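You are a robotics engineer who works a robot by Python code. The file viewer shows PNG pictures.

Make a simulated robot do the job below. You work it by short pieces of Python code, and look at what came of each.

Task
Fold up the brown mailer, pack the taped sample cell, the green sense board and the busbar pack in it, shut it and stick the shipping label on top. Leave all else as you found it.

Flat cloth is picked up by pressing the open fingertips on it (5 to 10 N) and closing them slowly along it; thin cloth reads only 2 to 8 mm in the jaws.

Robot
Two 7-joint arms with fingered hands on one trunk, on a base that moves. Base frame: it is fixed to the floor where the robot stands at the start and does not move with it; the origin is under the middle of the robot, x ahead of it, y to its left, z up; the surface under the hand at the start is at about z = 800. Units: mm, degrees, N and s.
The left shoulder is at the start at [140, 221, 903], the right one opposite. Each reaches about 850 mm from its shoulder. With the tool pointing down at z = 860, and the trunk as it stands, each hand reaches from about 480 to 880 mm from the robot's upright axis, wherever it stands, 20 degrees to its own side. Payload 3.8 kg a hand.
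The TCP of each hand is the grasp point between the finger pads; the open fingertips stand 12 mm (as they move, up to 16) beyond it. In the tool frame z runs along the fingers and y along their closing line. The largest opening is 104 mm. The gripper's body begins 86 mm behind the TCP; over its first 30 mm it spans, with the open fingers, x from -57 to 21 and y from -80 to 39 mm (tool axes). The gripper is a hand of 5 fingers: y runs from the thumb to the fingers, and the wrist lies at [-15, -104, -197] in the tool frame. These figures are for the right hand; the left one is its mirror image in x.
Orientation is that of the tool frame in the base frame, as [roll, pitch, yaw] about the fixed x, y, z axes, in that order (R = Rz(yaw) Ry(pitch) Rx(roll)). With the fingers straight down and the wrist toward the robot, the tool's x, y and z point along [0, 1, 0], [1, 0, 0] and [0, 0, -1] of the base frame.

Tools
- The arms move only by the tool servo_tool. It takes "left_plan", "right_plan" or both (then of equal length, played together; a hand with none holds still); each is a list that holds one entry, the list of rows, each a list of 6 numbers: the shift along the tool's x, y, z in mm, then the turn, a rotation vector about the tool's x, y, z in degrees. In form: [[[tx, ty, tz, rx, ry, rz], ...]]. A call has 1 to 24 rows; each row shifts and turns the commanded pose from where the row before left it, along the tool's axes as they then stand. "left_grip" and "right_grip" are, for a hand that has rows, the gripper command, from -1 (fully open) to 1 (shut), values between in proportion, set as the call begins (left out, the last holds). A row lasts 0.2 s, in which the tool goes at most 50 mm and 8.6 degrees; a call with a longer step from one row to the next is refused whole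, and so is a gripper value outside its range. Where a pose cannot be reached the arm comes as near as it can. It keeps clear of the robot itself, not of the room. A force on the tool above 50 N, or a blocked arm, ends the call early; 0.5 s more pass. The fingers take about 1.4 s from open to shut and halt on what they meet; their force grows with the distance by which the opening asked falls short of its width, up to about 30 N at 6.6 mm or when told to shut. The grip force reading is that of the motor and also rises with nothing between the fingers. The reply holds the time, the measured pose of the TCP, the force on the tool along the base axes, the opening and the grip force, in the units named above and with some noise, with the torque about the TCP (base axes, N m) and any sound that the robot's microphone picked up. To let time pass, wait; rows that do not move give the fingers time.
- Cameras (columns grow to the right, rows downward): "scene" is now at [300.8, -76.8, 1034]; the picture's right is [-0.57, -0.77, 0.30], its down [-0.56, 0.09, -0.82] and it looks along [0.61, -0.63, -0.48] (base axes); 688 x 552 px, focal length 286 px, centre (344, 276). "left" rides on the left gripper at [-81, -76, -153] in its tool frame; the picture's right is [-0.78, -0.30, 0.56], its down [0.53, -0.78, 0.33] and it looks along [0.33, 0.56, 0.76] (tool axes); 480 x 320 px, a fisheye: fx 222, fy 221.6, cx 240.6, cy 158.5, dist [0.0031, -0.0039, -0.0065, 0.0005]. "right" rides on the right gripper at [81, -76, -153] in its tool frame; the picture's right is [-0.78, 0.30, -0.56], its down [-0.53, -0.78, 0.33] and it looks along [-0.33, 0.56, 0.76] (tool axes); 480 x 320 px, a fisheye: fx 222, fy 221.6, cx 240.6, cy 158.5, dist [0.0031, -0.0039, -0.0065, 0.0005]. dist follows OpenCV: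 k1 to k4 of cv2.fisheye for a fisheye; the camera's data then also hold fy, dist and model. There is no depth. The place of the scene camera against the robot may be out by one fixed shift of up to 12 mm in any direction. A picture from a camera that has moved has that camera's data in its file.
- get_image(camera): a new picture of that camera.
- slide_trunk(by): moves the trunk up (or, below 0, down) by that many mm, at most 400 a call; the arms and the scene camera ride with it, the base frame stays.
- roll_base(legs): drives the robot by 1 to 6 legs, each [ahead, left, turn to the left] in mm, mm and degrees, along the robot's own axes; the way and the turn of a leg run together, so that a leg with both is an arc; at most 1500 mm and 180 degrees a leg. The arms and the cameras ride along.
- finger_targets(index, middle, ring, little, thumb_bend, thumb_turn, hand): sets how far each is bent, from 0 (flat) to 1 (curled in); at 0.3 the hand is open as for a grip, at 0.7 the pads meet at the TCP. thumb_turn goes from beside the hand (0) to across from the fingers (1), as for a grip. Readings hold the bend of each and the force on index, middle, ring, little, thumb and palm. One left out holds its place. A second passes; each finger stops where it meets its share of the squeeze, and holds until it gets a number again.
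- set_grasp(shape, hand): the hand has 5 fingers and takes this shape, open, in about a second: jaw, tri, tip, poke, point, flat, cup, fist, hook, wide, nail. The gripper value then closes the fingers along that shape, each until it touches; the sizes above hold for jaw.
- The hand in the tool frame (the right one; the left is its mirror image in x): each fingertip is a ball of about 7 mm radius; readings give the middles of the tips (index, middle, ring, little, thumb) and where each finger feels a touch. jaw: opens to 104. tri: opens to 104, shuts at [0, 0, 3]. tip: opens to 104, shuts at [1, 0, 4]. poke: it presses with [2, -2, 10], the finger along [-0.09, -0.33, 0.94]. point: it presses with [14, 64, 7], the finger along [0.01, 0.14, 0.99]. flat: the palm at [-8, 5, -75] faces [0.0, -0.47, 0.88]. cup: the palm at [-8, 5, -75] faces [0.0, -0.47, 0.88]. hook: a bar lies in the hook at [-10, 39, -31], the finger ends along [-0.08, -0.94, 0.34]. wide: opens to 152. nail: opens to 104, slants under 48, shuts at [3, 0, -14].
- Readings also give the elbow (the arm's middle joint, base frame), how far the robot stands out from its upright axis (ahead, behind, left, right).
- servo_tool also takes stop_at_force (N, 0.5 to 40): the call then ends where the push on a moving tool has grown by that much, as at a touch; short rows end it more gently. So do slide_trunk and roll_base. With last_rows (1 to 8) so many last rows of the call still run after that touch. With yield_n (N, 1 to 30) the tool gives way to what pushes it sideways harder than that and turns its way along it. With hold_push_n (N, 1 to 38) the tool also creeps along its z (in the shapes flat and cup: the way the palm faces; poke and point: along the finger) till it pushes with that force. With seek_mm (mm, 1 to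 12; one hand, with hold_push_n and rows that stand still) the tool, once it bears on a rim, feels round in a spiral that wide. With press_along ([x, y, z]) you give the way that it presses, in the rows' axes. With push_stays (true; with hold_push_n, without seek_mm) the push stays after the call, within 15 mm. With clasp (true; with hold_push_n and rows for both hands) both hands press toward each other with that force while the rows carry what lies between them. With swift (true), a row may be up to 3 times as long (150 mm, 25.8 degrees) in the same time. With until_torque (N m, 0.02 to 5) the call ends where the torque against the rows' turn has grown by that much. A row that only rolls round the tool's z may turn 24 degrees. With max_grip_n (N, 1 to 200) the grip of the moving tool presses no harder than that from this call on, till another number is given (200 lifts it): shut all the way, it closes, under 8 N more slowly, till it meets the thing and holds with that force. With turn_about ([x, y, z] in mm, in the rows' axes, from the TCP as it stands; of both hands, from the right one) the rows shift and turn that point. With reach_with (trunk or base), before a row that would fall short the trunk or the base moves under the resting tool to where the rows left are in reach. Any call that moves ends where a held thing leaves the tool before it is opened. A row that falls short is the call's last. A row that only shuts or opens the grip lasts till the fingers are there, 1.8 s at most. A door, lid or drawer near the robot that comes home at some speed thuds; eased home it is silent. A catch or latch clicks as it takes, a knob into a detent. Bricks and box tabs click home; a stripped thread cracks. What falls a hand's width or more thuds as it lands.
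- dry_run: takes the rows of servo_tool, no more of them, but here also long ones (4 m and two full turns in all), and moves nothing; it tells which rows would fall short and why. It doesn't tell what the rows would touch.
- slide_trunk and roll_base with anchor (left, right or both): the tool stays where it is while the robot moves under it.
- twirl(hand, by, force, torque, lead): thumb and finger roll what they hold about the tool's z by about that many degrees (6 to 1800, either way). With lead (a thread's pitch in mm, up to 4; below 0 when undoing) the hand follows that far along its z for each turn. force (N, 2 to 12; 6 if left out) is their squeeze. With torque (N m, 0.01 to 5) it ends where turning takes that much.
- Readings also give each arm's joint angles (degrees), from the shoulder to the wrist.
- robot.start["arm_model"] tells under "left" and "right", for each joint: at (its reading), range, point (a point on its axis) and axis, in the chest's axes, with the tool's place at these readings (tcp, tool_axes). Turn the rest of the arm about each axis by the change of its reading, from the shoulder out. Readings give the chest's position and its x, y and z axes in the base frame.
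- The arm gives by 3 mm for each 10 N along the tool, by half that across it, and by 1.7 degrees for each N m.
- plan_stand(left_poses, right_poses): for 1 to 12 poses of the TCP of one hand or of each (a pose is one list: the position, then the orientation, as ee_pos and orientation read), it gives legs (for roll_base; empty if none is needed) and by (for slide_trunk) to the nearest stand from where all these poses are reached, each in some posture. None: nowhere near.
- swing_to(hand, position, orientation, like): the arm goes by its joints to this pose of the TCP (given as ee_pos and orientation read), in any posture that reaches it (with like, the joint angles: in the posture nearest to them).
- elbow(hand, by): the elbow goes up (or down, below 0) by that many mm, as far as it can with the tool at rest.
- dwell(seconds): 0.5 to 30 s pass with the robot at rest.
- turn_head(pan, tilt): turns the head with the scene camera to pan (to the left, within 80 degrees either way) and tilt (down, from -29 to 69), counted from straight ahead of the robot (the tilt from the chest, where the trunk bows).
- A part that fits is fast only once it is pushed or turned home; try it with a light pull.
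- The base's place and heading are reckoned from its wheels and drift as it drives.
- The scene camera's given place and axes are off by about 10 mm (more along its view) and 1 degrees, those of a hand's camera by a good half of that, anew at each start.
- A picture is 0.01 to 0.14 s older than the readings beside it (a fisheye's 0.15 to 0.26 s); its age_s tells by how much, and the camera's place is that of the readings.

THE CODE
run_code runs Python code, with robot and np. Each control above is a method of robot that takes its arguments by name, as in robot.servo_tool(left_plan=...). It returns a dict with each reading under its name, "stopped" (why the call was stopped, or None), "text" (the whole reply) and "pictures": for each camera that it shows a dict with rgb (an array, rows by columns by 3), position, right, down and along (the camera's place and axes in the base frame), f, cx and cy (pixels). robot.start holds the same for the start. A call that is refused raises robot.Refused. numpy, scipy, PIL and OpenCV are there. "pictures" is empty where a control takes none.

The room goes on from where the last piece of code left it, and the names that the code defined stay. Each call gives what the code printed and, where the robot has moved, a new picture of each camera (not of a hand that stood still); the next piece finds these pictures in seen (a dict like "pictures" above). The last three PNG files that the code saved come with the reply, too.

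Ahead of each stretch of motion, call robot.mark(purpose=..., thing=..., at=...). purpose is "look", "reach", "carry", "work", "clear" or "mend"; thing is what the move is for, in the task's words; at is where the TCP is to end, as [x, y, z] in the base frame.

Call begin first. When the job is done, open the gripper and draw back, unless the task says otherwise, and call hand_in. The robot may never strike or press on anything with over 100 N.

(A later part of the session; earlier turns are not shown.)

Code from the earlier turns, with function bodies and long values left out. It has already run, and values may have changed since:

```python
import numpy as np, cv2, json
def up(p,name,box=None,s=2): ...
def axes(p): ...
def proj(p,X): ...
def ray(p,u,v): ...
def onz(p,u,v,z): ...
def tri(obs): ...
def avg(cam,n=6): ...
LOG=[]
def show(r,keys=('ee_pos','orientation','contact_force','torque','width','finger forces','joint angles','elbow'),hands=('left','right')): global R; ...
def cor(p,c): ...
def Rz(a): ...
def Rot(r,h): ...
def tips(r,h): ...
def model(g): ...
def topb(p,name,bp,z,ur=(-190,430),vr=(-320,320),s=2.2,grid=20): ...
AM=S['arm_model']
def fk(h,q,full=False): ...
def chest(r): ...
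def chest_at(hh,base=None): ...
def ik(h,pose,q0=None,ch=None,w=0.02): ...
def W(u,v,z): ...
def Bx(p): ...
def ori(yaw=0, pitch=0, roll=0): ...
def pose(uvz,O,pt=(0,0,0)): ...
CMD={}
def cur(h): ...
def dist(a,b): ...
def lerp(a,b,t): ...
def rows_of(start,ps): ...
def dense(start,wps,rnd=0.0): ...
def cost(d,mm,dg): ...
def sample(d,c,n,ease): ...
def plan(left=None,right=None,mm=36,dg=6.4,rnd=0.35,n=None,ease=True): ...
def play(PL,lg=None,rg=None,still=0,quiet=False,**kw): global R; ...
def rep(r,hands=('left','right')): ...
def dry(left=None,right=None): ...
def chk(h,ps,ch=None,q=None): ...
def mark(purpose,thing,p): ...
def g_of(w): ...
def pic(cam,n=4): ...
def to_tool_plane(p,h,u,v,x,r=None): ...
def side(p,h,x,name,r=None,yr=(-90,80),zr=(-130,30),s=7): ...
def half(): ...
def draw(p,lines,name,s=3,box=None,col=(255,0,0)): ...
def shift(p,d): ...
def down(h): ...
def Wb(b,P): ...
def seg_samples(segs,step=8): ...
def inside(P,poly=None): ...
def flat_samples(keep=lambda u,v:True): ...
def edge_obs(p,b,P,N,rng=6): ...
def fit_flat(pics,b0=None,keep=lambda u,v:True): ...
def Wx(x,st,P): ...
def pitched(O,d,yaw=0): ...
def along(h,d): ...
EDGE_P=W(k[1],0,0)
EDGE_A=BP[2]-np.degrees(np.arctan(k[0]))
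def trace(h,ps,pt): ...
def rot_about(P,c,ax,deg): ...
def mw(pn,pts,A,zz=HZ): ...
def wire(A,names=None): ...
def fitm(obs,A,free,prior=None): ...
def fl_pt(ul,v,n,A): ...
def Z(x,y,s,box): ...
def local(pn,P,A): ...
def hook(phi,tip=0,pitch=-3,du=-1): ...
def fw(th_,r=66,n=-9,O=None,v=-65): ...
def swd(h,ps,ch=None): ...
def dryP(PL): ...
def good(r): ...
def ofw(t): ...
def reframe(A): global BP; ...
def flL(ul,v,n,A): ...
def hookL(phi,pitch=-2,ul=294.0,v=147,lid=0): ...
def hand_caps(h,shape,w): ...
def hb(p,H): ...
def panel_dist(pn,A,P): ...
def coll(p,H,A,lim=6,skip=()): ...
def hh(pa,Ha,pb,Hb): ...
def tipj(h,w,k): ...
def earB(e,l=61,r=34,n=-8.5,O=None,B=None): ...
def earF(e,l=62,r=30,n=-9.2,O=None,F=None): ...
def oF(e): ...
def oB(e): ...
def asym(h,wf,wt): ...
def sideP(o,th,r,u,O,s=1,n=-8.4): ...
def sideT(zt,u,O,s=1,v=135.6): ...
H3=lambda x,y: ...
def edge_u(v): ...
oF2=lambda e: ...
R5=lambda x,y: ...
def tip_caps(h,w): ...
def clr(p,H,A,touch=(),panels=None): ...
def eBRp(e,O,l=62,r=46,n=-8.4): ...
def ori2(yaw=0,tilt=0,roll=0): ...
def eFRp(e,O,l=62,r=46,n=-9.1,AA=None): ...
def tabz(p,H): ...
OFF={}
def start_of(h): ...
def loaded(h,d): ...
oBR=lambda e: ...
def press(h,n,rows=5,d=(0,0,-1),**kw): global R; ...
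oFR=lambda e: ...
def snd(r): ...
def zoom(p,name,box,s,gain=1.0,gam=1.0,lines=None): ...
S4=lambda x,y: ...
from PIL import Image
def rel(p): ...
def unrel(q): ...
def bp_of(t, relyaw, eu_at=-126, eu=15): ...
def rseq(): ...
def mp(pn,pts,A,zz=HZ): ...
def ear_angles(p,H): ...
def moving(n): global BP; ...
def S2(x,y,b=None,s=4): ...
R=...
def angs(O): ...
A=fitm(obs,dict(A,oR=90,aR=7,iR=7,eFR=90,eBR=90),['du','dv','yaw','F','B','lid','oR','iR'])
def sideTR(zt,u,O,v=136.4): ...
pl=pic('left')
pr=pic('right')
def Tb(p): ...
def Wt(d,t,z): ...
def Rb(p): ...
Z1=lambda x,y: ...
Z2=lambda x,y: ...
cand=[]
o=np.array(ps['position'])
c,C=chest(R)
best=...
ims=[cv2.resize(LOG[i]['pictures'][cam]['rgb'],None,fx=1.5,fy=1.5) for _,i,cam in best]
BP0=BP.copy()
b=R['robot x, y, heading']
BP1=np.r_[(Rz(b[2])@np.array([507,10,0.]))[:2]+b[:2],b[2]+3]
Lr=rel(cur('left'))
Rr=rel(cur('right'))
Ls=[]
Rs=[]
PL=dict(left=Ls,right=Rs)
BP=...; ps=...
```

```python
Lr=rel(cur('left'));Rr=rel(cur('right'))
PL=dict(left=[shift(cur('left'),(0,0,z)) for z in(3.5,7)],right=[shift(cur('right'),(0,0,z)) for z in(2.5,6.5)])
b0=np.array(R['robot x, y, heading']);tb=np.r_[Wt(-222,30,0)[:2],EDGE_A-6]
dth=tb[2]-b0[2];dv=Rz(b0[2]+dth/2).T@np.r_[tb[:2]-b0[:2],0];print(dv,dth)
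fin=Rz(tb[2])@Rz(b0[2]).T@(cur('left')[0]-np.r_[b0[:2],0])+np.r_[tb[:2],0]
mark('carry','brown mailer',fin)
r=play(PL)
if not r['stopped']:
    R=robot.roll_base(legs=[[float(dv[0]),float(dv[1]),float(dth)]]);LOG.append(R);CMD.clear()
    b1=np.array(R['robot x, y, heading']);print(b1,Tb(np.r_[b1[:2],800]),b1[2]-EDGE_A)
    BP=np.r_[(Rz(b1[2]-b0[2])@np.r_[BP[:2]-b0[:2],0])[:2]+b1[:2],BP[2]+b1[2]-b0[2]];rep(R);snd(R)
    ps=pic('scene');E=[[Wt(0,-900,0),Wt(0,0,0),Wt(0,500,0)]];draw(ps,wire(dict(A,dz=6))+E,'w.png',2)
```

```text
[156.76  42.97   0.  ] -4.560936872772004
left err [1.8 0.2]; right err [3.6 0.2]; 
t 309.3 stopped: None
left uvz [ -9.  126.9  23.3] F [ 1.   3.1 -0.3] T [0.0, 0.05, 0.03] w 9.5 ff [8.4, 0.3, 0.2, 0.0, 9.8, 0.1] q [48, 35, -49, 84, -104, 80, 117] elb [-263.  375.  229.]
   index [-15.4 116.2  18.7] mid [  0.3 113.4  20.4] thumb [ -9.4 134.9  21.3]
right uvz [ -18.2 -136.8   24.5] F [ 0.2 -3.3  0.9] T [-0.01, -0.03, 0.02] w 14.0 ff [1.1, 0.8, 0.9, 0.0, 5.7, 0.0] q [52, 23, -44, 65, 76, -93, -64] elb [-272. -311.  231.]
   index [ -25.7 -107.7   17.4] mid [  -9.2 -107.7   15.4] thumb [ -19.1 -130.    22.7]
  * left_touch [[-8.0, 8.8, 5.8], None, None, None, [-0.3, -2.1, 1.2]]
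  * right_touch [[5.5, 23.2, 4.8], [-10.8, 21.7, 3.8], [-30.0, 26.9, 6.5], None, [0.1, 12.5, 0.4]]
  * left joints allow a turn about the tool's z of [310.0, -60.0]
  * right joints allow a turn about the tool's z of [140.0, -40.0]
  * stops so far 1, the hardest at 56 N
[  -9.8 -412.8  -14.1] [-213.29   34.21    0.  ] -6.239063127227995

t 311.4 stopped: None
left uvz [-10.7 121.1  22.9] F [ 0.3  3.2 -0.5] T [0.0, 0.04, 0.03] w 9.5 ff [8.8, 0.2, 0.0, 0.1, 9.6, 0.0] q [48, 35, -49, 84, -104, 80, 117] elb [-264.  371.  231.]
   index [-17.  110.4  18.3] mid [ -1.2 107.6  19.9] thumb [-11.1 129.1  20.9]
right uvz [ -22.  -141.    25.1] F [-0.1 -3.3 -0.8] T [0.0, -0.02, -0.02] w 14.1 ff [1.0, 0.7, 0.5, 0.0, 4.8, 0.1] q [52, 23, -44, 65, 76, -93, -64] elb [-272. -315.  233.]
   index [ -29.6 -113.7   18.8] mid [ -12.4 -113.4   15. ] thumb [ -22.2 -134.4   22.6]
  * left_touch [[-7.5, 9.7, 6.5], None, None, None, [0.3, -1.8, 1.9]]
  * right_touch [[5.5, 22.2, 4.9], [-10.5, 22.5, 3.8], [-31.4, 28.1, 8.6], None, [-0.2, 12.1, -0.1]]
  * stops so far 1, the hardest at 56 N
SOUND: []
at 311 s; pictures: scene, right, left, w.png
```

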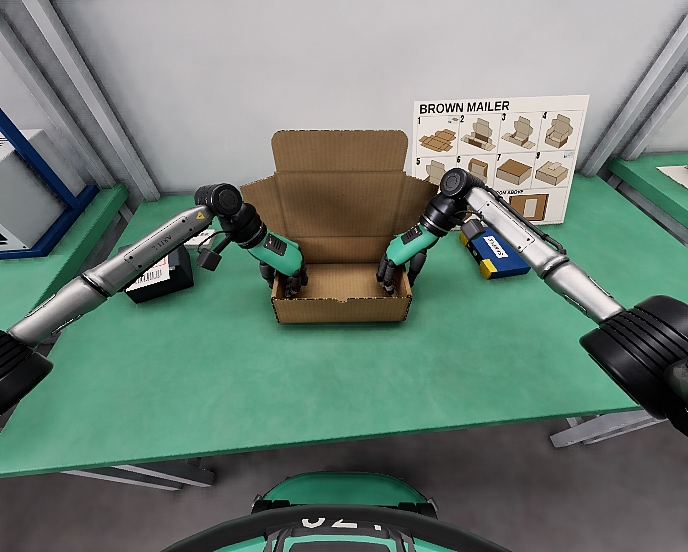

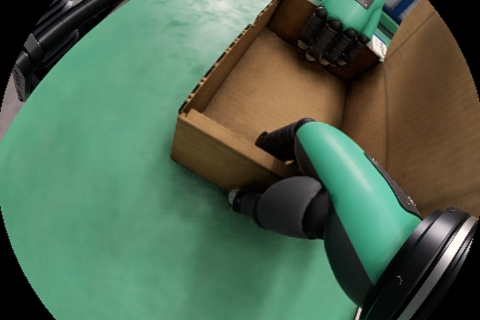

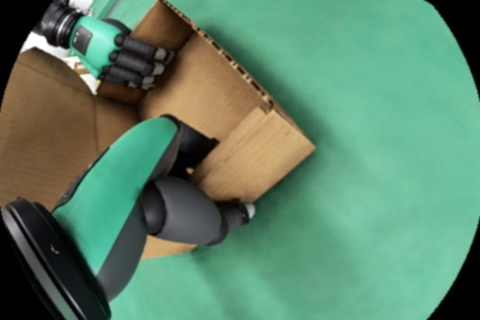

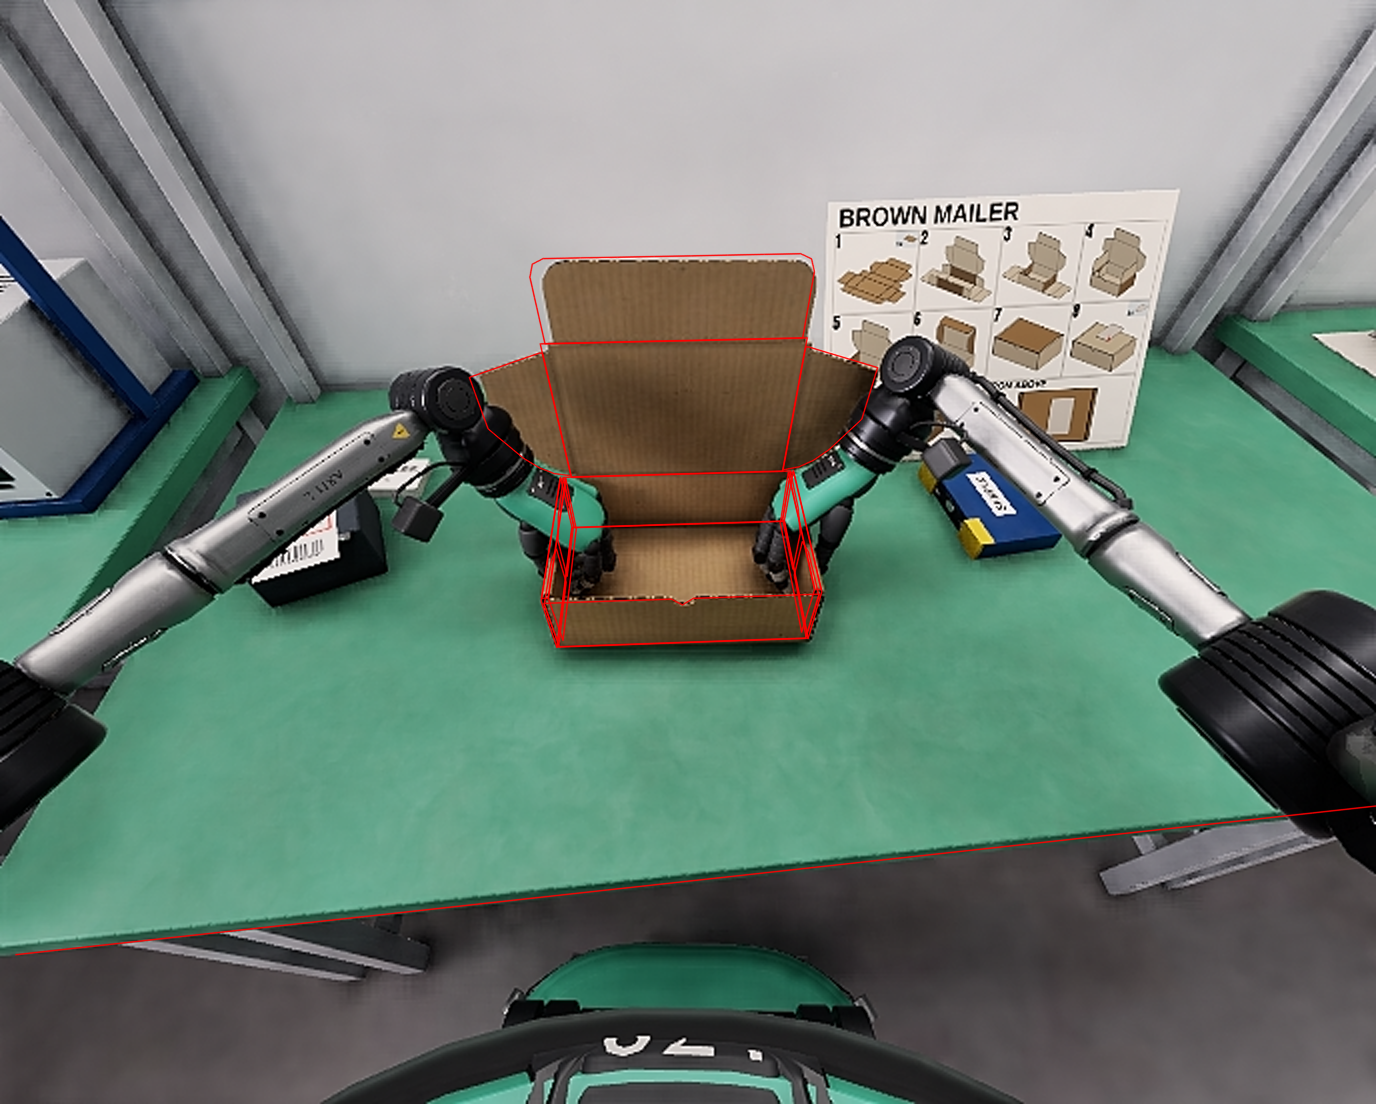

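```python
def oriT(yaw=0,pitch=0,roll=0): return ori(yaw+EDGE_A-BP[2],pitch,roll)
def poseT(d,t,z,O,pt=(0,0,0)): return (Wt(d,t,z)-O@np.array(pt,float),O)
b3=(170,90,530,400)
obs=[(ps,'F',(-160,124),(272.5,299.5)),(ps,'F',(-160,-124),(410,296.5)),(ps,'F',(-81.5,124),(279,322.5)),(ps,'F',(-81.5,-124),(405,320)),(ps,'lid',(322,115),(273,172)),(ps,'lid',(322,-115),(405.5,171))]
A=fitm(obs,dict(A,dz=6),['du','dv','yaw','lid']);reframe(A);A['dz']=0;print(BP,Tb(W(0,0,0)),BP[2]-EDGE_A)
def chkT(h,ps,ch=None,q=None):
    for p in ps:
        q,e,el,wr=ik(h,p,q,ch);print(h,'err %.1f'%e,q.round(),'elb',Tb(el).round(),'wr',Tb(wr).round(),'sw',int(swd(h,[p],ch)[0]))
    return q
cl=cur('left');cr=cur('right')
Lw=[shift(cl,(0,0,-5)),shift(cl,(0,0,40)),pose((-14,132,125),ori(-92,0,0)),pose((10,255,150),ori(-45,0,0)),poseT(420,300,150,oriT(0))]
Rw=[shift(cr,(0,0,-5)),shift(cr,(0,0,40)),pose((-24,-140,125),ori(90,-2,5)),pose((-10,-230,140),ori(92,0,0)),poseT(300,-330,135,oriT(94))]
HL=hand_caps('left','jaw',75);HR=hand_caps('right','jaw',75)
for h,w,H in(('left',Lw,HL),('right',Rw,HR)):
    for p in sample(*(lambda d:(d,cost(d,36,6.4)))(dense(w[0],w[1:],0.35)),12,False): print(h,Bx(p[0]).round(),coll(p,H,A,12))
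ql=chkT('left',Lw);qr=chkT('right',Rw)
ch=chest_at(55);print('--- hh55')
ql=chkT('left',[Lw[-1],poseT(560,298,100,oriT(2)),poseT(620,296,10,oriT(2))],ch,ql)
qr=chkT('right',[Rw[-1],poseT(366,-392,80,oriT(95)),poseT(366,-392,18,oriT(95)),poseT(300,-300,130,oriT(60)),pose((0,-35,120),ori(0)),pose((0,-35,20),ori(0))],ch,qr)
```

```text
{'du': 0.2, 'dv': -3.1, 'yaw': -1.1, 'lid': 6.0} res [-0.0, 0.5, 0.2, 1.0, 1.2, -0.7, -1.8, -0.5, -0.8, 0.2, 0.8, -0.5]
[ 483.93 -529.73  -12.2 ] [291.79 -14.09   0.  ] -4.338335801184828
left [-13. 125.  71.] 
left [-13. 136. 117.] 
left [ -8. 160. 130.] 
left [ -4. 185. 136.] 
left [  1. 210. 141.] flL-little:5 flL-littleT:7
left [  8. 233. 145.] 
left [ 18. 253. 148.] 
left [ 32. 270. 150.] 
left [ 50. 284. 150.] 
left [ 68. 297. 150.] 
left [ 86. 310. 150.] 
left [104. 323. 150.] 
right [ -20. -138.   44.] flR-wrist:-2
right [ -20. -138.   67.] flR-wrist:4
right [ -21. -139.   91.] 
right [ -23. -142.  114.] 
right [ -21. -160.  128.] 
right [ -17. -183.  132.] 
right [ -14. -206.  136.] 
right [  -8. -229.  138.] 
right [   1. -251.  139.] 
right [  11. -272.  138.] 
right [  22. -293.  136.] 
right [  32. -314.  135.] 
left err 0.0 [  48.   34.  -49.   83. -105.   79.  117.] elb [ 45. 371. 229.] wr [312. 178. 230.] sw 503
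left err 0.0 [  50.   36.  -48.   87. -103.   84.  120.] elb [ 52. 377. 241.] wr [312. 178. 275.] sw 489
left err 0.0 [ 50.  40. -40.  91. -93.  85. 124.] elb [ 45. 397. 251.] wr [314. 221. 322.] sw 477
left err 0.0 [  36.   58.  -25.  103. -104.   70.  162.] elb [-22. 474. 275.] wr [264. 328. 347.] sw 432
left err 24.1 [  38.   15.   11.   89. -162.   87.  170.] elb [ 30. 306. 183.] wr [316. 345. 343.] sw 480
right err 0.0 [ 52.  23. -44.  64.  76. -93. -64.] elb [   2. -310.  230.] wr [ 321. -228.  222.] sw 556
right err 0.0 [ 54.  24. -43.  69.  78. -97. -60.] elb [   5. -319.  240.] wr [ 321. -228.  267.] sw 543
right err 0.0 [ 50.  31. -35.  85.  82. -95. -55.] elb [ -20. -351.  238.] wr [ 282. -252.  324.] sw 496
right err 0.0 [ 50.  39. -29.  82.  87. -97. -69.] elb [ -41. -385.  252.] wr [ 275. -348.  337.] sw 508
right err 0.0 [  63.   35.  -33.   52.   84. -105.  -93.] elb [   1. -372.  294.] wr [ 322. -433.  332.] sw 583
--- hh55
left err 50.0 [  72.   17.   14.  109. -162.  113.  170.] elb [166. 307.  11.] wr [299. 341. 310.] sw 432
left err 32.7 [  91.   19.    1.   64. -162.   97.  170.] elb [204. 308.  94.] wr [462. 341. 296.] sw 546
left err 24.3 [  96.   17.   -5.   37. -162.   76.  170.] elb [213. 296. 120.] wr [528. 332. 208.] sw 591
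right err 0.0 [ 104.   55.  -48.   76.  116. -113.  -66.] elb [  40. -445.  163.] wr [ 322. -433.  332.] sw 525
right err 0.0 [ 115.   45.  -67.   43.  112. -113.  -92.] elb [  85. -408.  189.] wr [ 390. -495.  277.] sw 598
right err 0.0 [ 107.   48.  -68.   48.  112. -107.  -94.] elb [  74. -418.  161.] wr [ 390. -495.  215.] sw 590
right err 0.0 [111.  70. -62.  97. 115. -86. -34.] elb [ -24. -476.  181.] wr [ 261. -398.  327.] sw 457
right err 0.0 [ 121.   33.  -71.  119.   70. -102.   78.] elb [ 119. -363.  216.] wr [184. -56. 317.] sw 366
right err 0.0 [112.  36. -81. 125.  58. -95.  83.] elb [ 115. -375.  171.] wr [184. -56. 217.] sw 338
at 311 s; pictures: none, as the robot has not moved
```

```python
def fkw(h,q,ch=None):
    c,C=ch or chest(R);P,T=fk(h,q);return (c+C@P,C@T)
Lw=[shift(cl,(0,0,-5)),shift(cl,(0,0,40)),pose((-15,132,125),ori(-94,-2,0)),poseT(300,300,235,oriT(-70,15))]
qS=chkT('left',Lw)
E=poseT(470,305,295,oriT(2,8))
qE=chkT('left',[E],None,[60,30,-30,80,30,-80,70])
HL=hand_caps('left','jaw',75)
for t in np.linspace(0,1,11):
    p=fkw('left',qS+(qE-qS)*t);P=HL[0]@p[1].T+p[0];T_=np.array([Tb(x) for x in P])
    print(round(t,1),Tb(p[0]).round(),'min',T_.min(0).round(),'max',T_.max(0).round(),coll(p,HL,A,60))
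ch=chest_at(55);print('--- hh55')
ql=chkT('left',[shift(E,(0,0,-195)),poseT(590,298,70,oriT(2)),poseT(620,296,10,oriT(2)),poseT(480,345,15,oriT(-5)),pose((0,75,120),ori(-90)),pose((0,75,15),ori(-90)),pose((0,50,120),ori(0)),pose((0,50,15),ori(0))],ch,qE)
qr=chkT('right',Rw[:4]+[poseT(290,-335,115,oriT(94,0,-10))])
qr=chkT('right',[poseT(290,-335,115,oriT(94,0,-10)),poseT(366,-392,60,oriT(95,0,-8)),poseT(366,-392,18,oriT(95,0,-8))],ch,qr)
print('blue rack',[Tb(onz(ps,x/2,y/2,z)).round() for x,y,z in[(195,375,830),(95,510,830),(255,375,810)]])
```

```text
left err 0.0 [  48.   34.  -49.   83. -105.   79.  117.] elb [ 45. 371. 229.] wr [312. 178. 230.] sw 503
left err 0.0 [  50.   36.  -48.   87. -103.   84.  120.] elb [ 52. 377. 241.] wr [312. 178. 275.] sw 489
left err 0.0 [ 51.  39. -41.  90. -94.  87. 124.] elb [ 50. 393. 254.] wr [316. 213. 326.] sw 479
left err 0.0 [ 29.  57.  -0.  95. -78.  84. 129.] elb [-39. 480. 269.] wr [262. 448. 398.] sw 464
left err 0.0 [ 66.  45. -32.  83.  42. -80.  24.] elb [ 68. 417. 319.] wr [339. 315. 476.] sw 505
0.0 [300. 300. 235.] min [176. 257. 221.] max [354. 447. 398.] 
0.1 [347. 254. 299.] min [194. 215. 271.] max [391. 437. 401.] 
0.2 [389. 234. 372.] min [217. 202. 335.] max [422. 427. 453.] 
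0.3 [428. 241. 438.] min [244. 217. 391.] max [450. 415. 505.] 
0.4 [466. 270. 484.] min [275. 253. 415.] max [482. 402. 541.] 
0.5 [501. 307. 500.] min [307. 281. 424.] max [515. 389. 549.] 
0.6 [529. 339. 484.] min [315. 272. 432.] max [547. 398. 535.] 
0.7 [546. 356. 444.] min [323. 263. 404.] max [570. 409. 501.] 
0.8 [543. 353. 390.] min [329. 251. 357.] max [577. 405. 464.] 
0.9 [518. 333. 336.] min [335. 234. 314.] max [559. 384. 463.] 
1.0 [470. 305. 295.] min [339. 214. 286.] max [514. 349. 476.] 
--- hh55
left err 0.0 [ 75.  53. -21. 103.  46. -91.  29.] elb [115. 448.  79.] wr [339. 315. 281.] sw 431
left err 0.0 [ 96.  33. -32.  59.  39. -84.  13.] elb [194. 357. 121.] wr [485. 309. 267.] sw 569
left err 0.0 [ 95.  28. -34.  47.  37. -74.  11.] elb [201. 336. 114.] wr [515. 307. 207.] sw 591
left err 0.0 [ 67.  55. -20.  94.  54. -84.  15.] elb [ 97. 457.  64.] wr [377. 369. 212.] sw 468
left err 0.0 [  85.   28.  -27.  105.   91. -108.  -22.] elb [188. 337.  71.] wr [320. 164. 317.] sw 425
left err 0.0 [ 70.  33. -30. 111.  84. -98. -30.] elb [147. 363.  16.] wr [320. 164. 212.] sw 401
left err 0.0 [ 108.   33.  -58.  122.   62. -113.   75.] elb [201. 349. 163.] wr [193.  59. 317.] sw 353
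left err 0.0 [  97.   38.  -67.  129.   50. -104.   79.] elb [185. 373. 114.] wr [193.  59. 212.] sw 324
right err 0.0 [ 52.  23. -44.  64.  76. -93. -64.] elb [   2. -310.  230.] wr [ 321. -228.  222.] sw 556
right err 0.0 [ 54.  24. -43.  69.  78. -97. -60.] elb [   5. -319.  240.] wr [ 321. -228.  267.] sw 543
right err 0.0 [ 50.  31. -35.  85.  82. -95. -55.] elb [ -20. -351.  238.] wr [ 282. -252.  324.] sw 496
right err 0.0 [ 50.  39. -29.  82.  87. -97. -69.] elb [ -41. -385.  252.] wr [ 275. -348.  337.] sw 508
right err 0.0 [ 51.  42. -27.  67.  87. -96. -95.] elb [ -45. -397.  265.] wr [ 278. -441.  312.] sw 549
right err 0.0 [  82.   54.  -20.   88.  105. -113.  -68.] elb [  23. -446.  104.] wr [ 278. -441.  312.] sw 486
right err 0.0 [  96.   46.  -35.   57.   95. -113.  -90.] elb [  69. -420.  130.] wr [ 363. -497.  257.] sw 573
right err 0.0 [  90.   48.  -35.   59.   96. -109.  -92.] elb [  59. -423.  111.] wr [ 363. -497.  215.] sw 568
blue rack [array([720., 671.,  30.]), array([439., 659.,  30.]), array([745., 606.,  10.])]
at 311 s; pictures: none, as the robot has not moved
```

```python
mark('carry','brown mailer',shift(cur('left'),(0,0,-6)))
r=play(dict(left=[shift(cur('left'),(0,0,z)) for z in(-3.5,-6.5)],right=[shift(cur('right'),(0,0,z)) for z in(-3,-5.5)]))
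if not r['stopped']:
    cl=cur('left');cr=cur('right')
    Lw=[shift(cl,(0,0,45)),pose((-15,132,128),ori(-94,-2,0)),poseT(300,300,235,oriT(-70,15))]
    Rw=[(shift(cr,(-2,5,45))[0],ori(90,-5,9)),pose((-26,-134,128),ori(90,-2,3)),poseT(290,-335,120,oriT(94,0,-10))]
    PL=plan(Lw,Rw,mm=26,dg=5)
    PL={h:[shift(cur(h),(0,0,1)),shift(cur(h),(0,0,3))]+PL[h] for h in PL}
    if dryP(PL):
        mark('clear','brown mailer',Lw[-1])
        r=play(PL,lg=g_of(78),rg=g_of(78),max_grip_n=200);snd(r)
        print(Tb(r['left_elbow']).round(),Tb(r['right_elbow']).round())
```

```text
left err [1.9 0.1]; right err [3.1 0.2]; 
t 312.2 stopped: None
left uvz [-12.2 125.6  16.8] F [-0.5  3.8 -0.5] T [-0.04, 0.02, 0.01] w 9.5 ff [7.1, 0.3, 0.1, 0.0, 10.0, 0.0] q [48, 34, -49, 83, -104, 79, 116] elb [-274.  368.  229.]
   index [-18.3 114.7  12.2] mid [ -2.5 112.3  13.8] thumb [-12.8 133.5  14.8]
right uvz [ -17.1 -137.9   21.5] F [ 0.  -3.9  3.2] T [0.09, -0.2, 0.02] w 14.0 ff [0.8, 0.6, 4.8, 0.1, 5.8, 0.1] q [52, 23, -44, 64, 76, -93, -64] elb [-268. -316.  231.]
   index [ -25.2 -110.8   15.2] mid [  -9.6 -110.2   12.6] thumb [ -18.1 -131.9   20. ]
  * left_touch [[-6.8, 9.0, 5.1], [10.0, 6.2, 3.2], None, None, [0.4, -2.1, 3.0]]
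  * right_touch [[5.8, 22.0, 5.4], [-10.3, 22.3, 4.2], [-30.7, 26.4, 6.9], None, [1.5, 12.0, 0.2]]
  * left joints allow a turn about the tool's z of [310.0, -60.0]
  * right joints allow a turn about the tool's z of [140.0, -40.0]
  * stops so far 1, the hardest at 56 N
15 rows; every row is in reach
left shoulder-wrist 456 503; right shoulder-wrist 493 557; 
left err [1.6 0.2]; right err [2.3 0.4]; 
t 316.2 stopped: None
left uvz [-17.2 313.6 235.1] F [ 0.3 -0.1  0.3] T [-0.03, -0.01, 0.0] w 79.3 ff [0.0, 0.0, 0.0, 0.0, 0.0, 0.0] q [30, 68, -10, 96, -68, 75, 126] elb [-383.  495.  308.]
   index [ -3.9 270.2 243.2] mid [ 11.2 276.9 244. ] thumb [-36.1 354.2 219.8]
right uvz [  20.4 -319.5  119.1] F [0.3 0.7 0. ] T [-0.01, 0.01, 0.02] w 78.4 ff [0.1, 0.0, 0.0, 0.0, 0.0, 0.0] q [51, 42, -26, 68, 87, -96, -94] elb [-311. -410.  264.]
   index [   8.8 -274.2  114.4] mid [  25.6 -271.9  117.5] thumb [  27.1 -365.6  115.7]
  * left joints allow a turn about the tool's z of [310.0, -30.0]
  * right joints allow a turn about the tool's z of [310.0, -90.0]
  * stops so far 1, the hardest at 56 N
SOUND: []
[-52. 508. 308.] [ -49. -399.  264.]
at 316 s; pictures: scene, right, left
```

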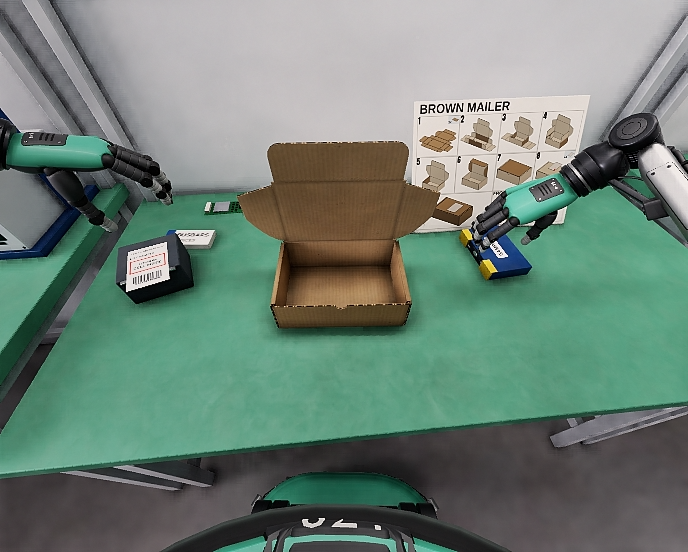

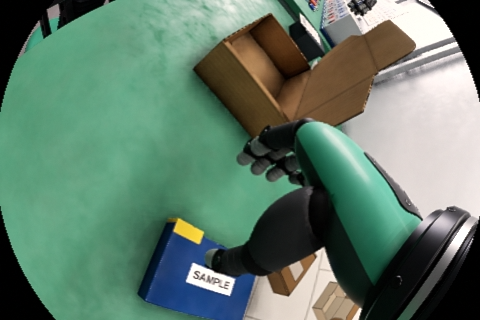

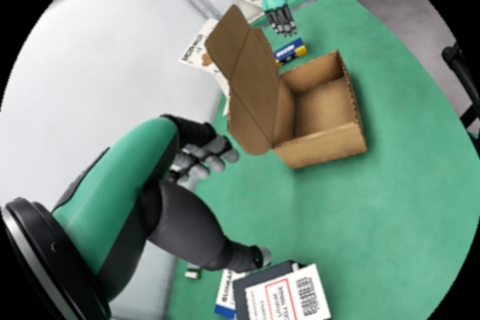

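```python
P1=dict(scene=pic('scene',10),left=pic('left',8),right=pic('right',8));ps,pl,pr=P1['scene'],P1['left'],P1['right']
zoom(ps,'z1.png',(105,190,255,315),9,1.15,0.9)
zoom(ps,'z2.png',(225,130,545,340),4,1.15,0.9)
zoom(pl,'z3.png',(170,230,350,320),8,1.1,0.9)
```

```text
at 316 s; pictures: z1.png, z2.png, z3.png
```

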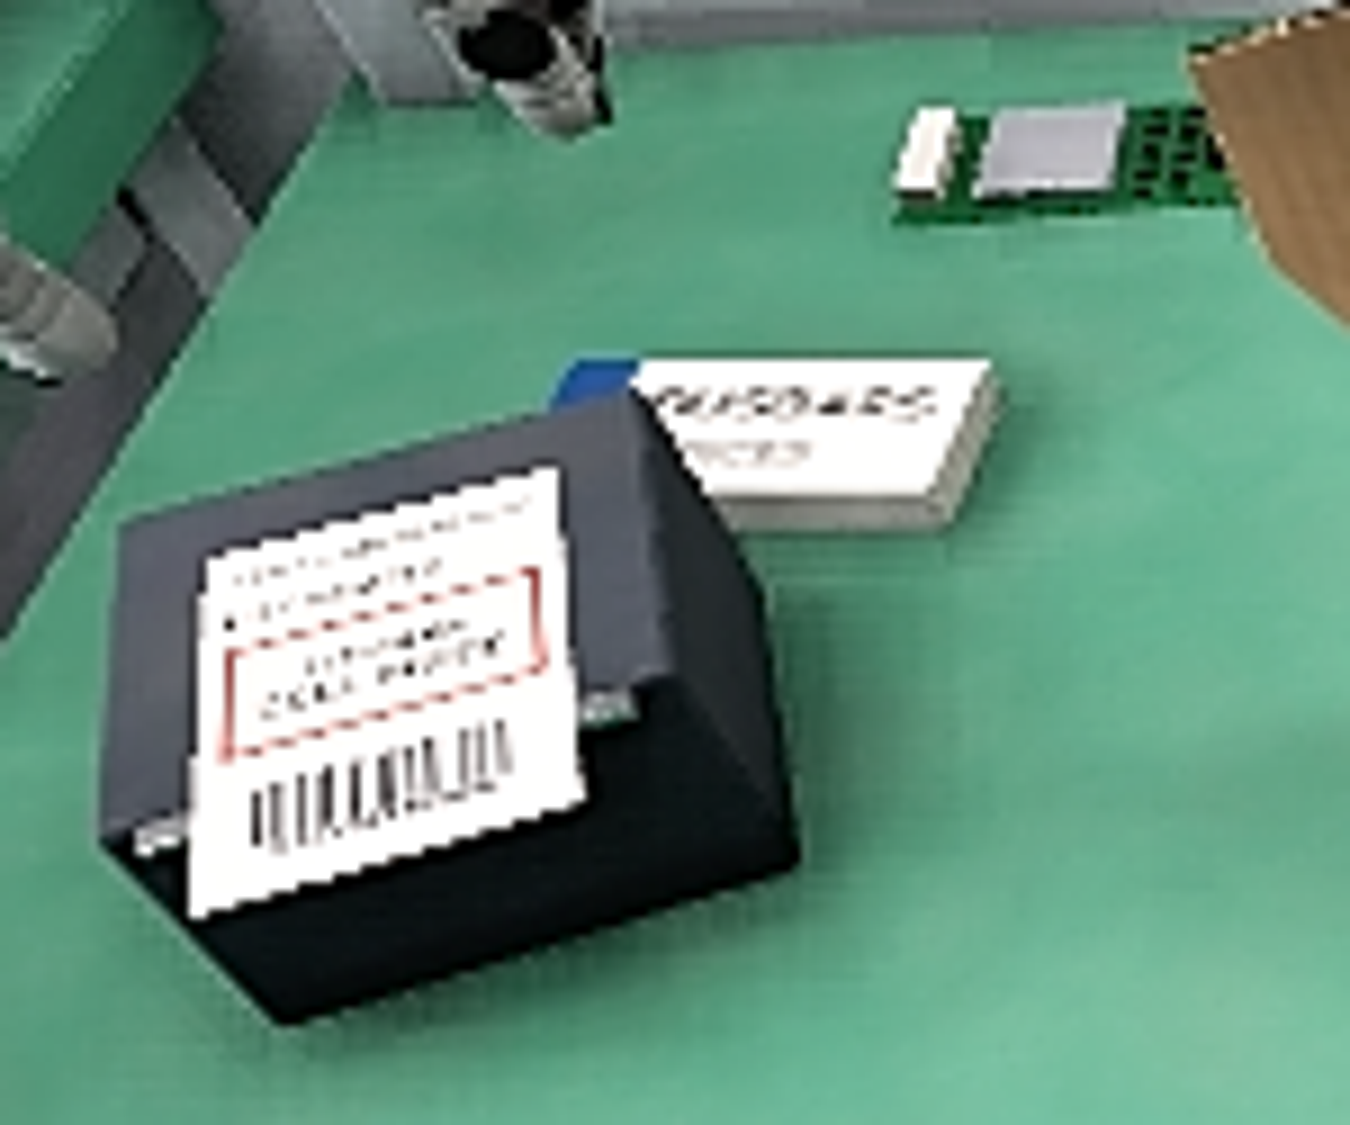

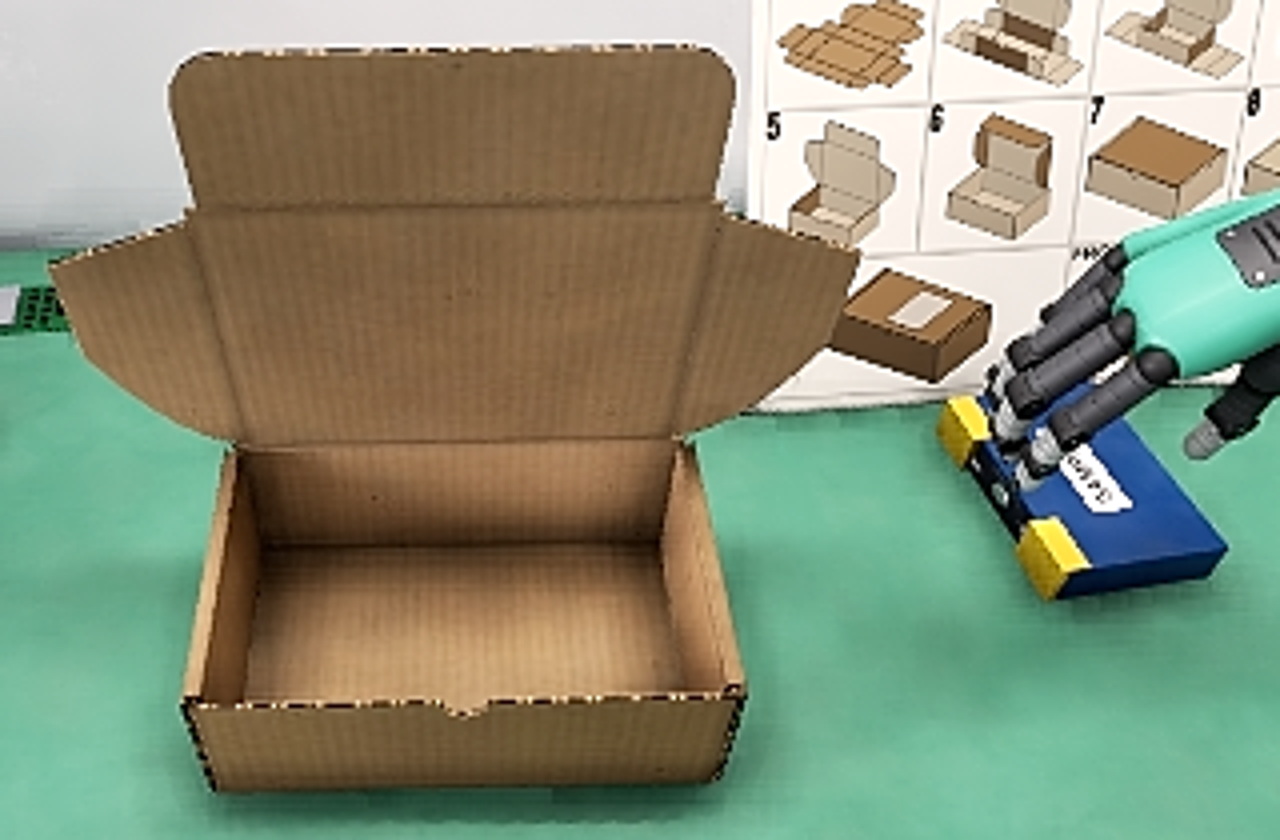

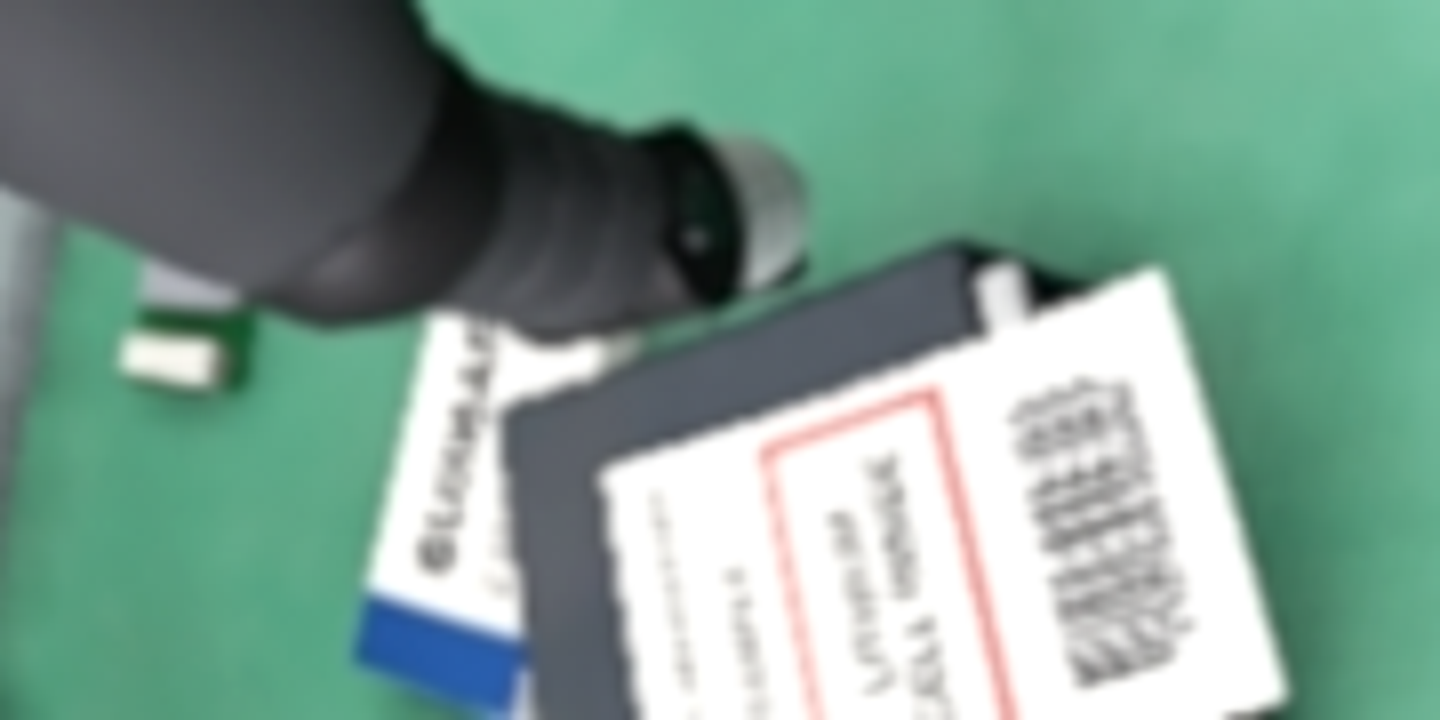

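```python
zoom(pr,'r.png',(120,200,280,320),8,1.1,0.9)
zoom(pl,'l.png',(190,0,390,180),7,1.2,0.85)
zoom(ps,'z.png',(445,210,545,290),13,1.1,0.9)
```

```text
at 316 s; pictures: r.png, l.png, z.png
```

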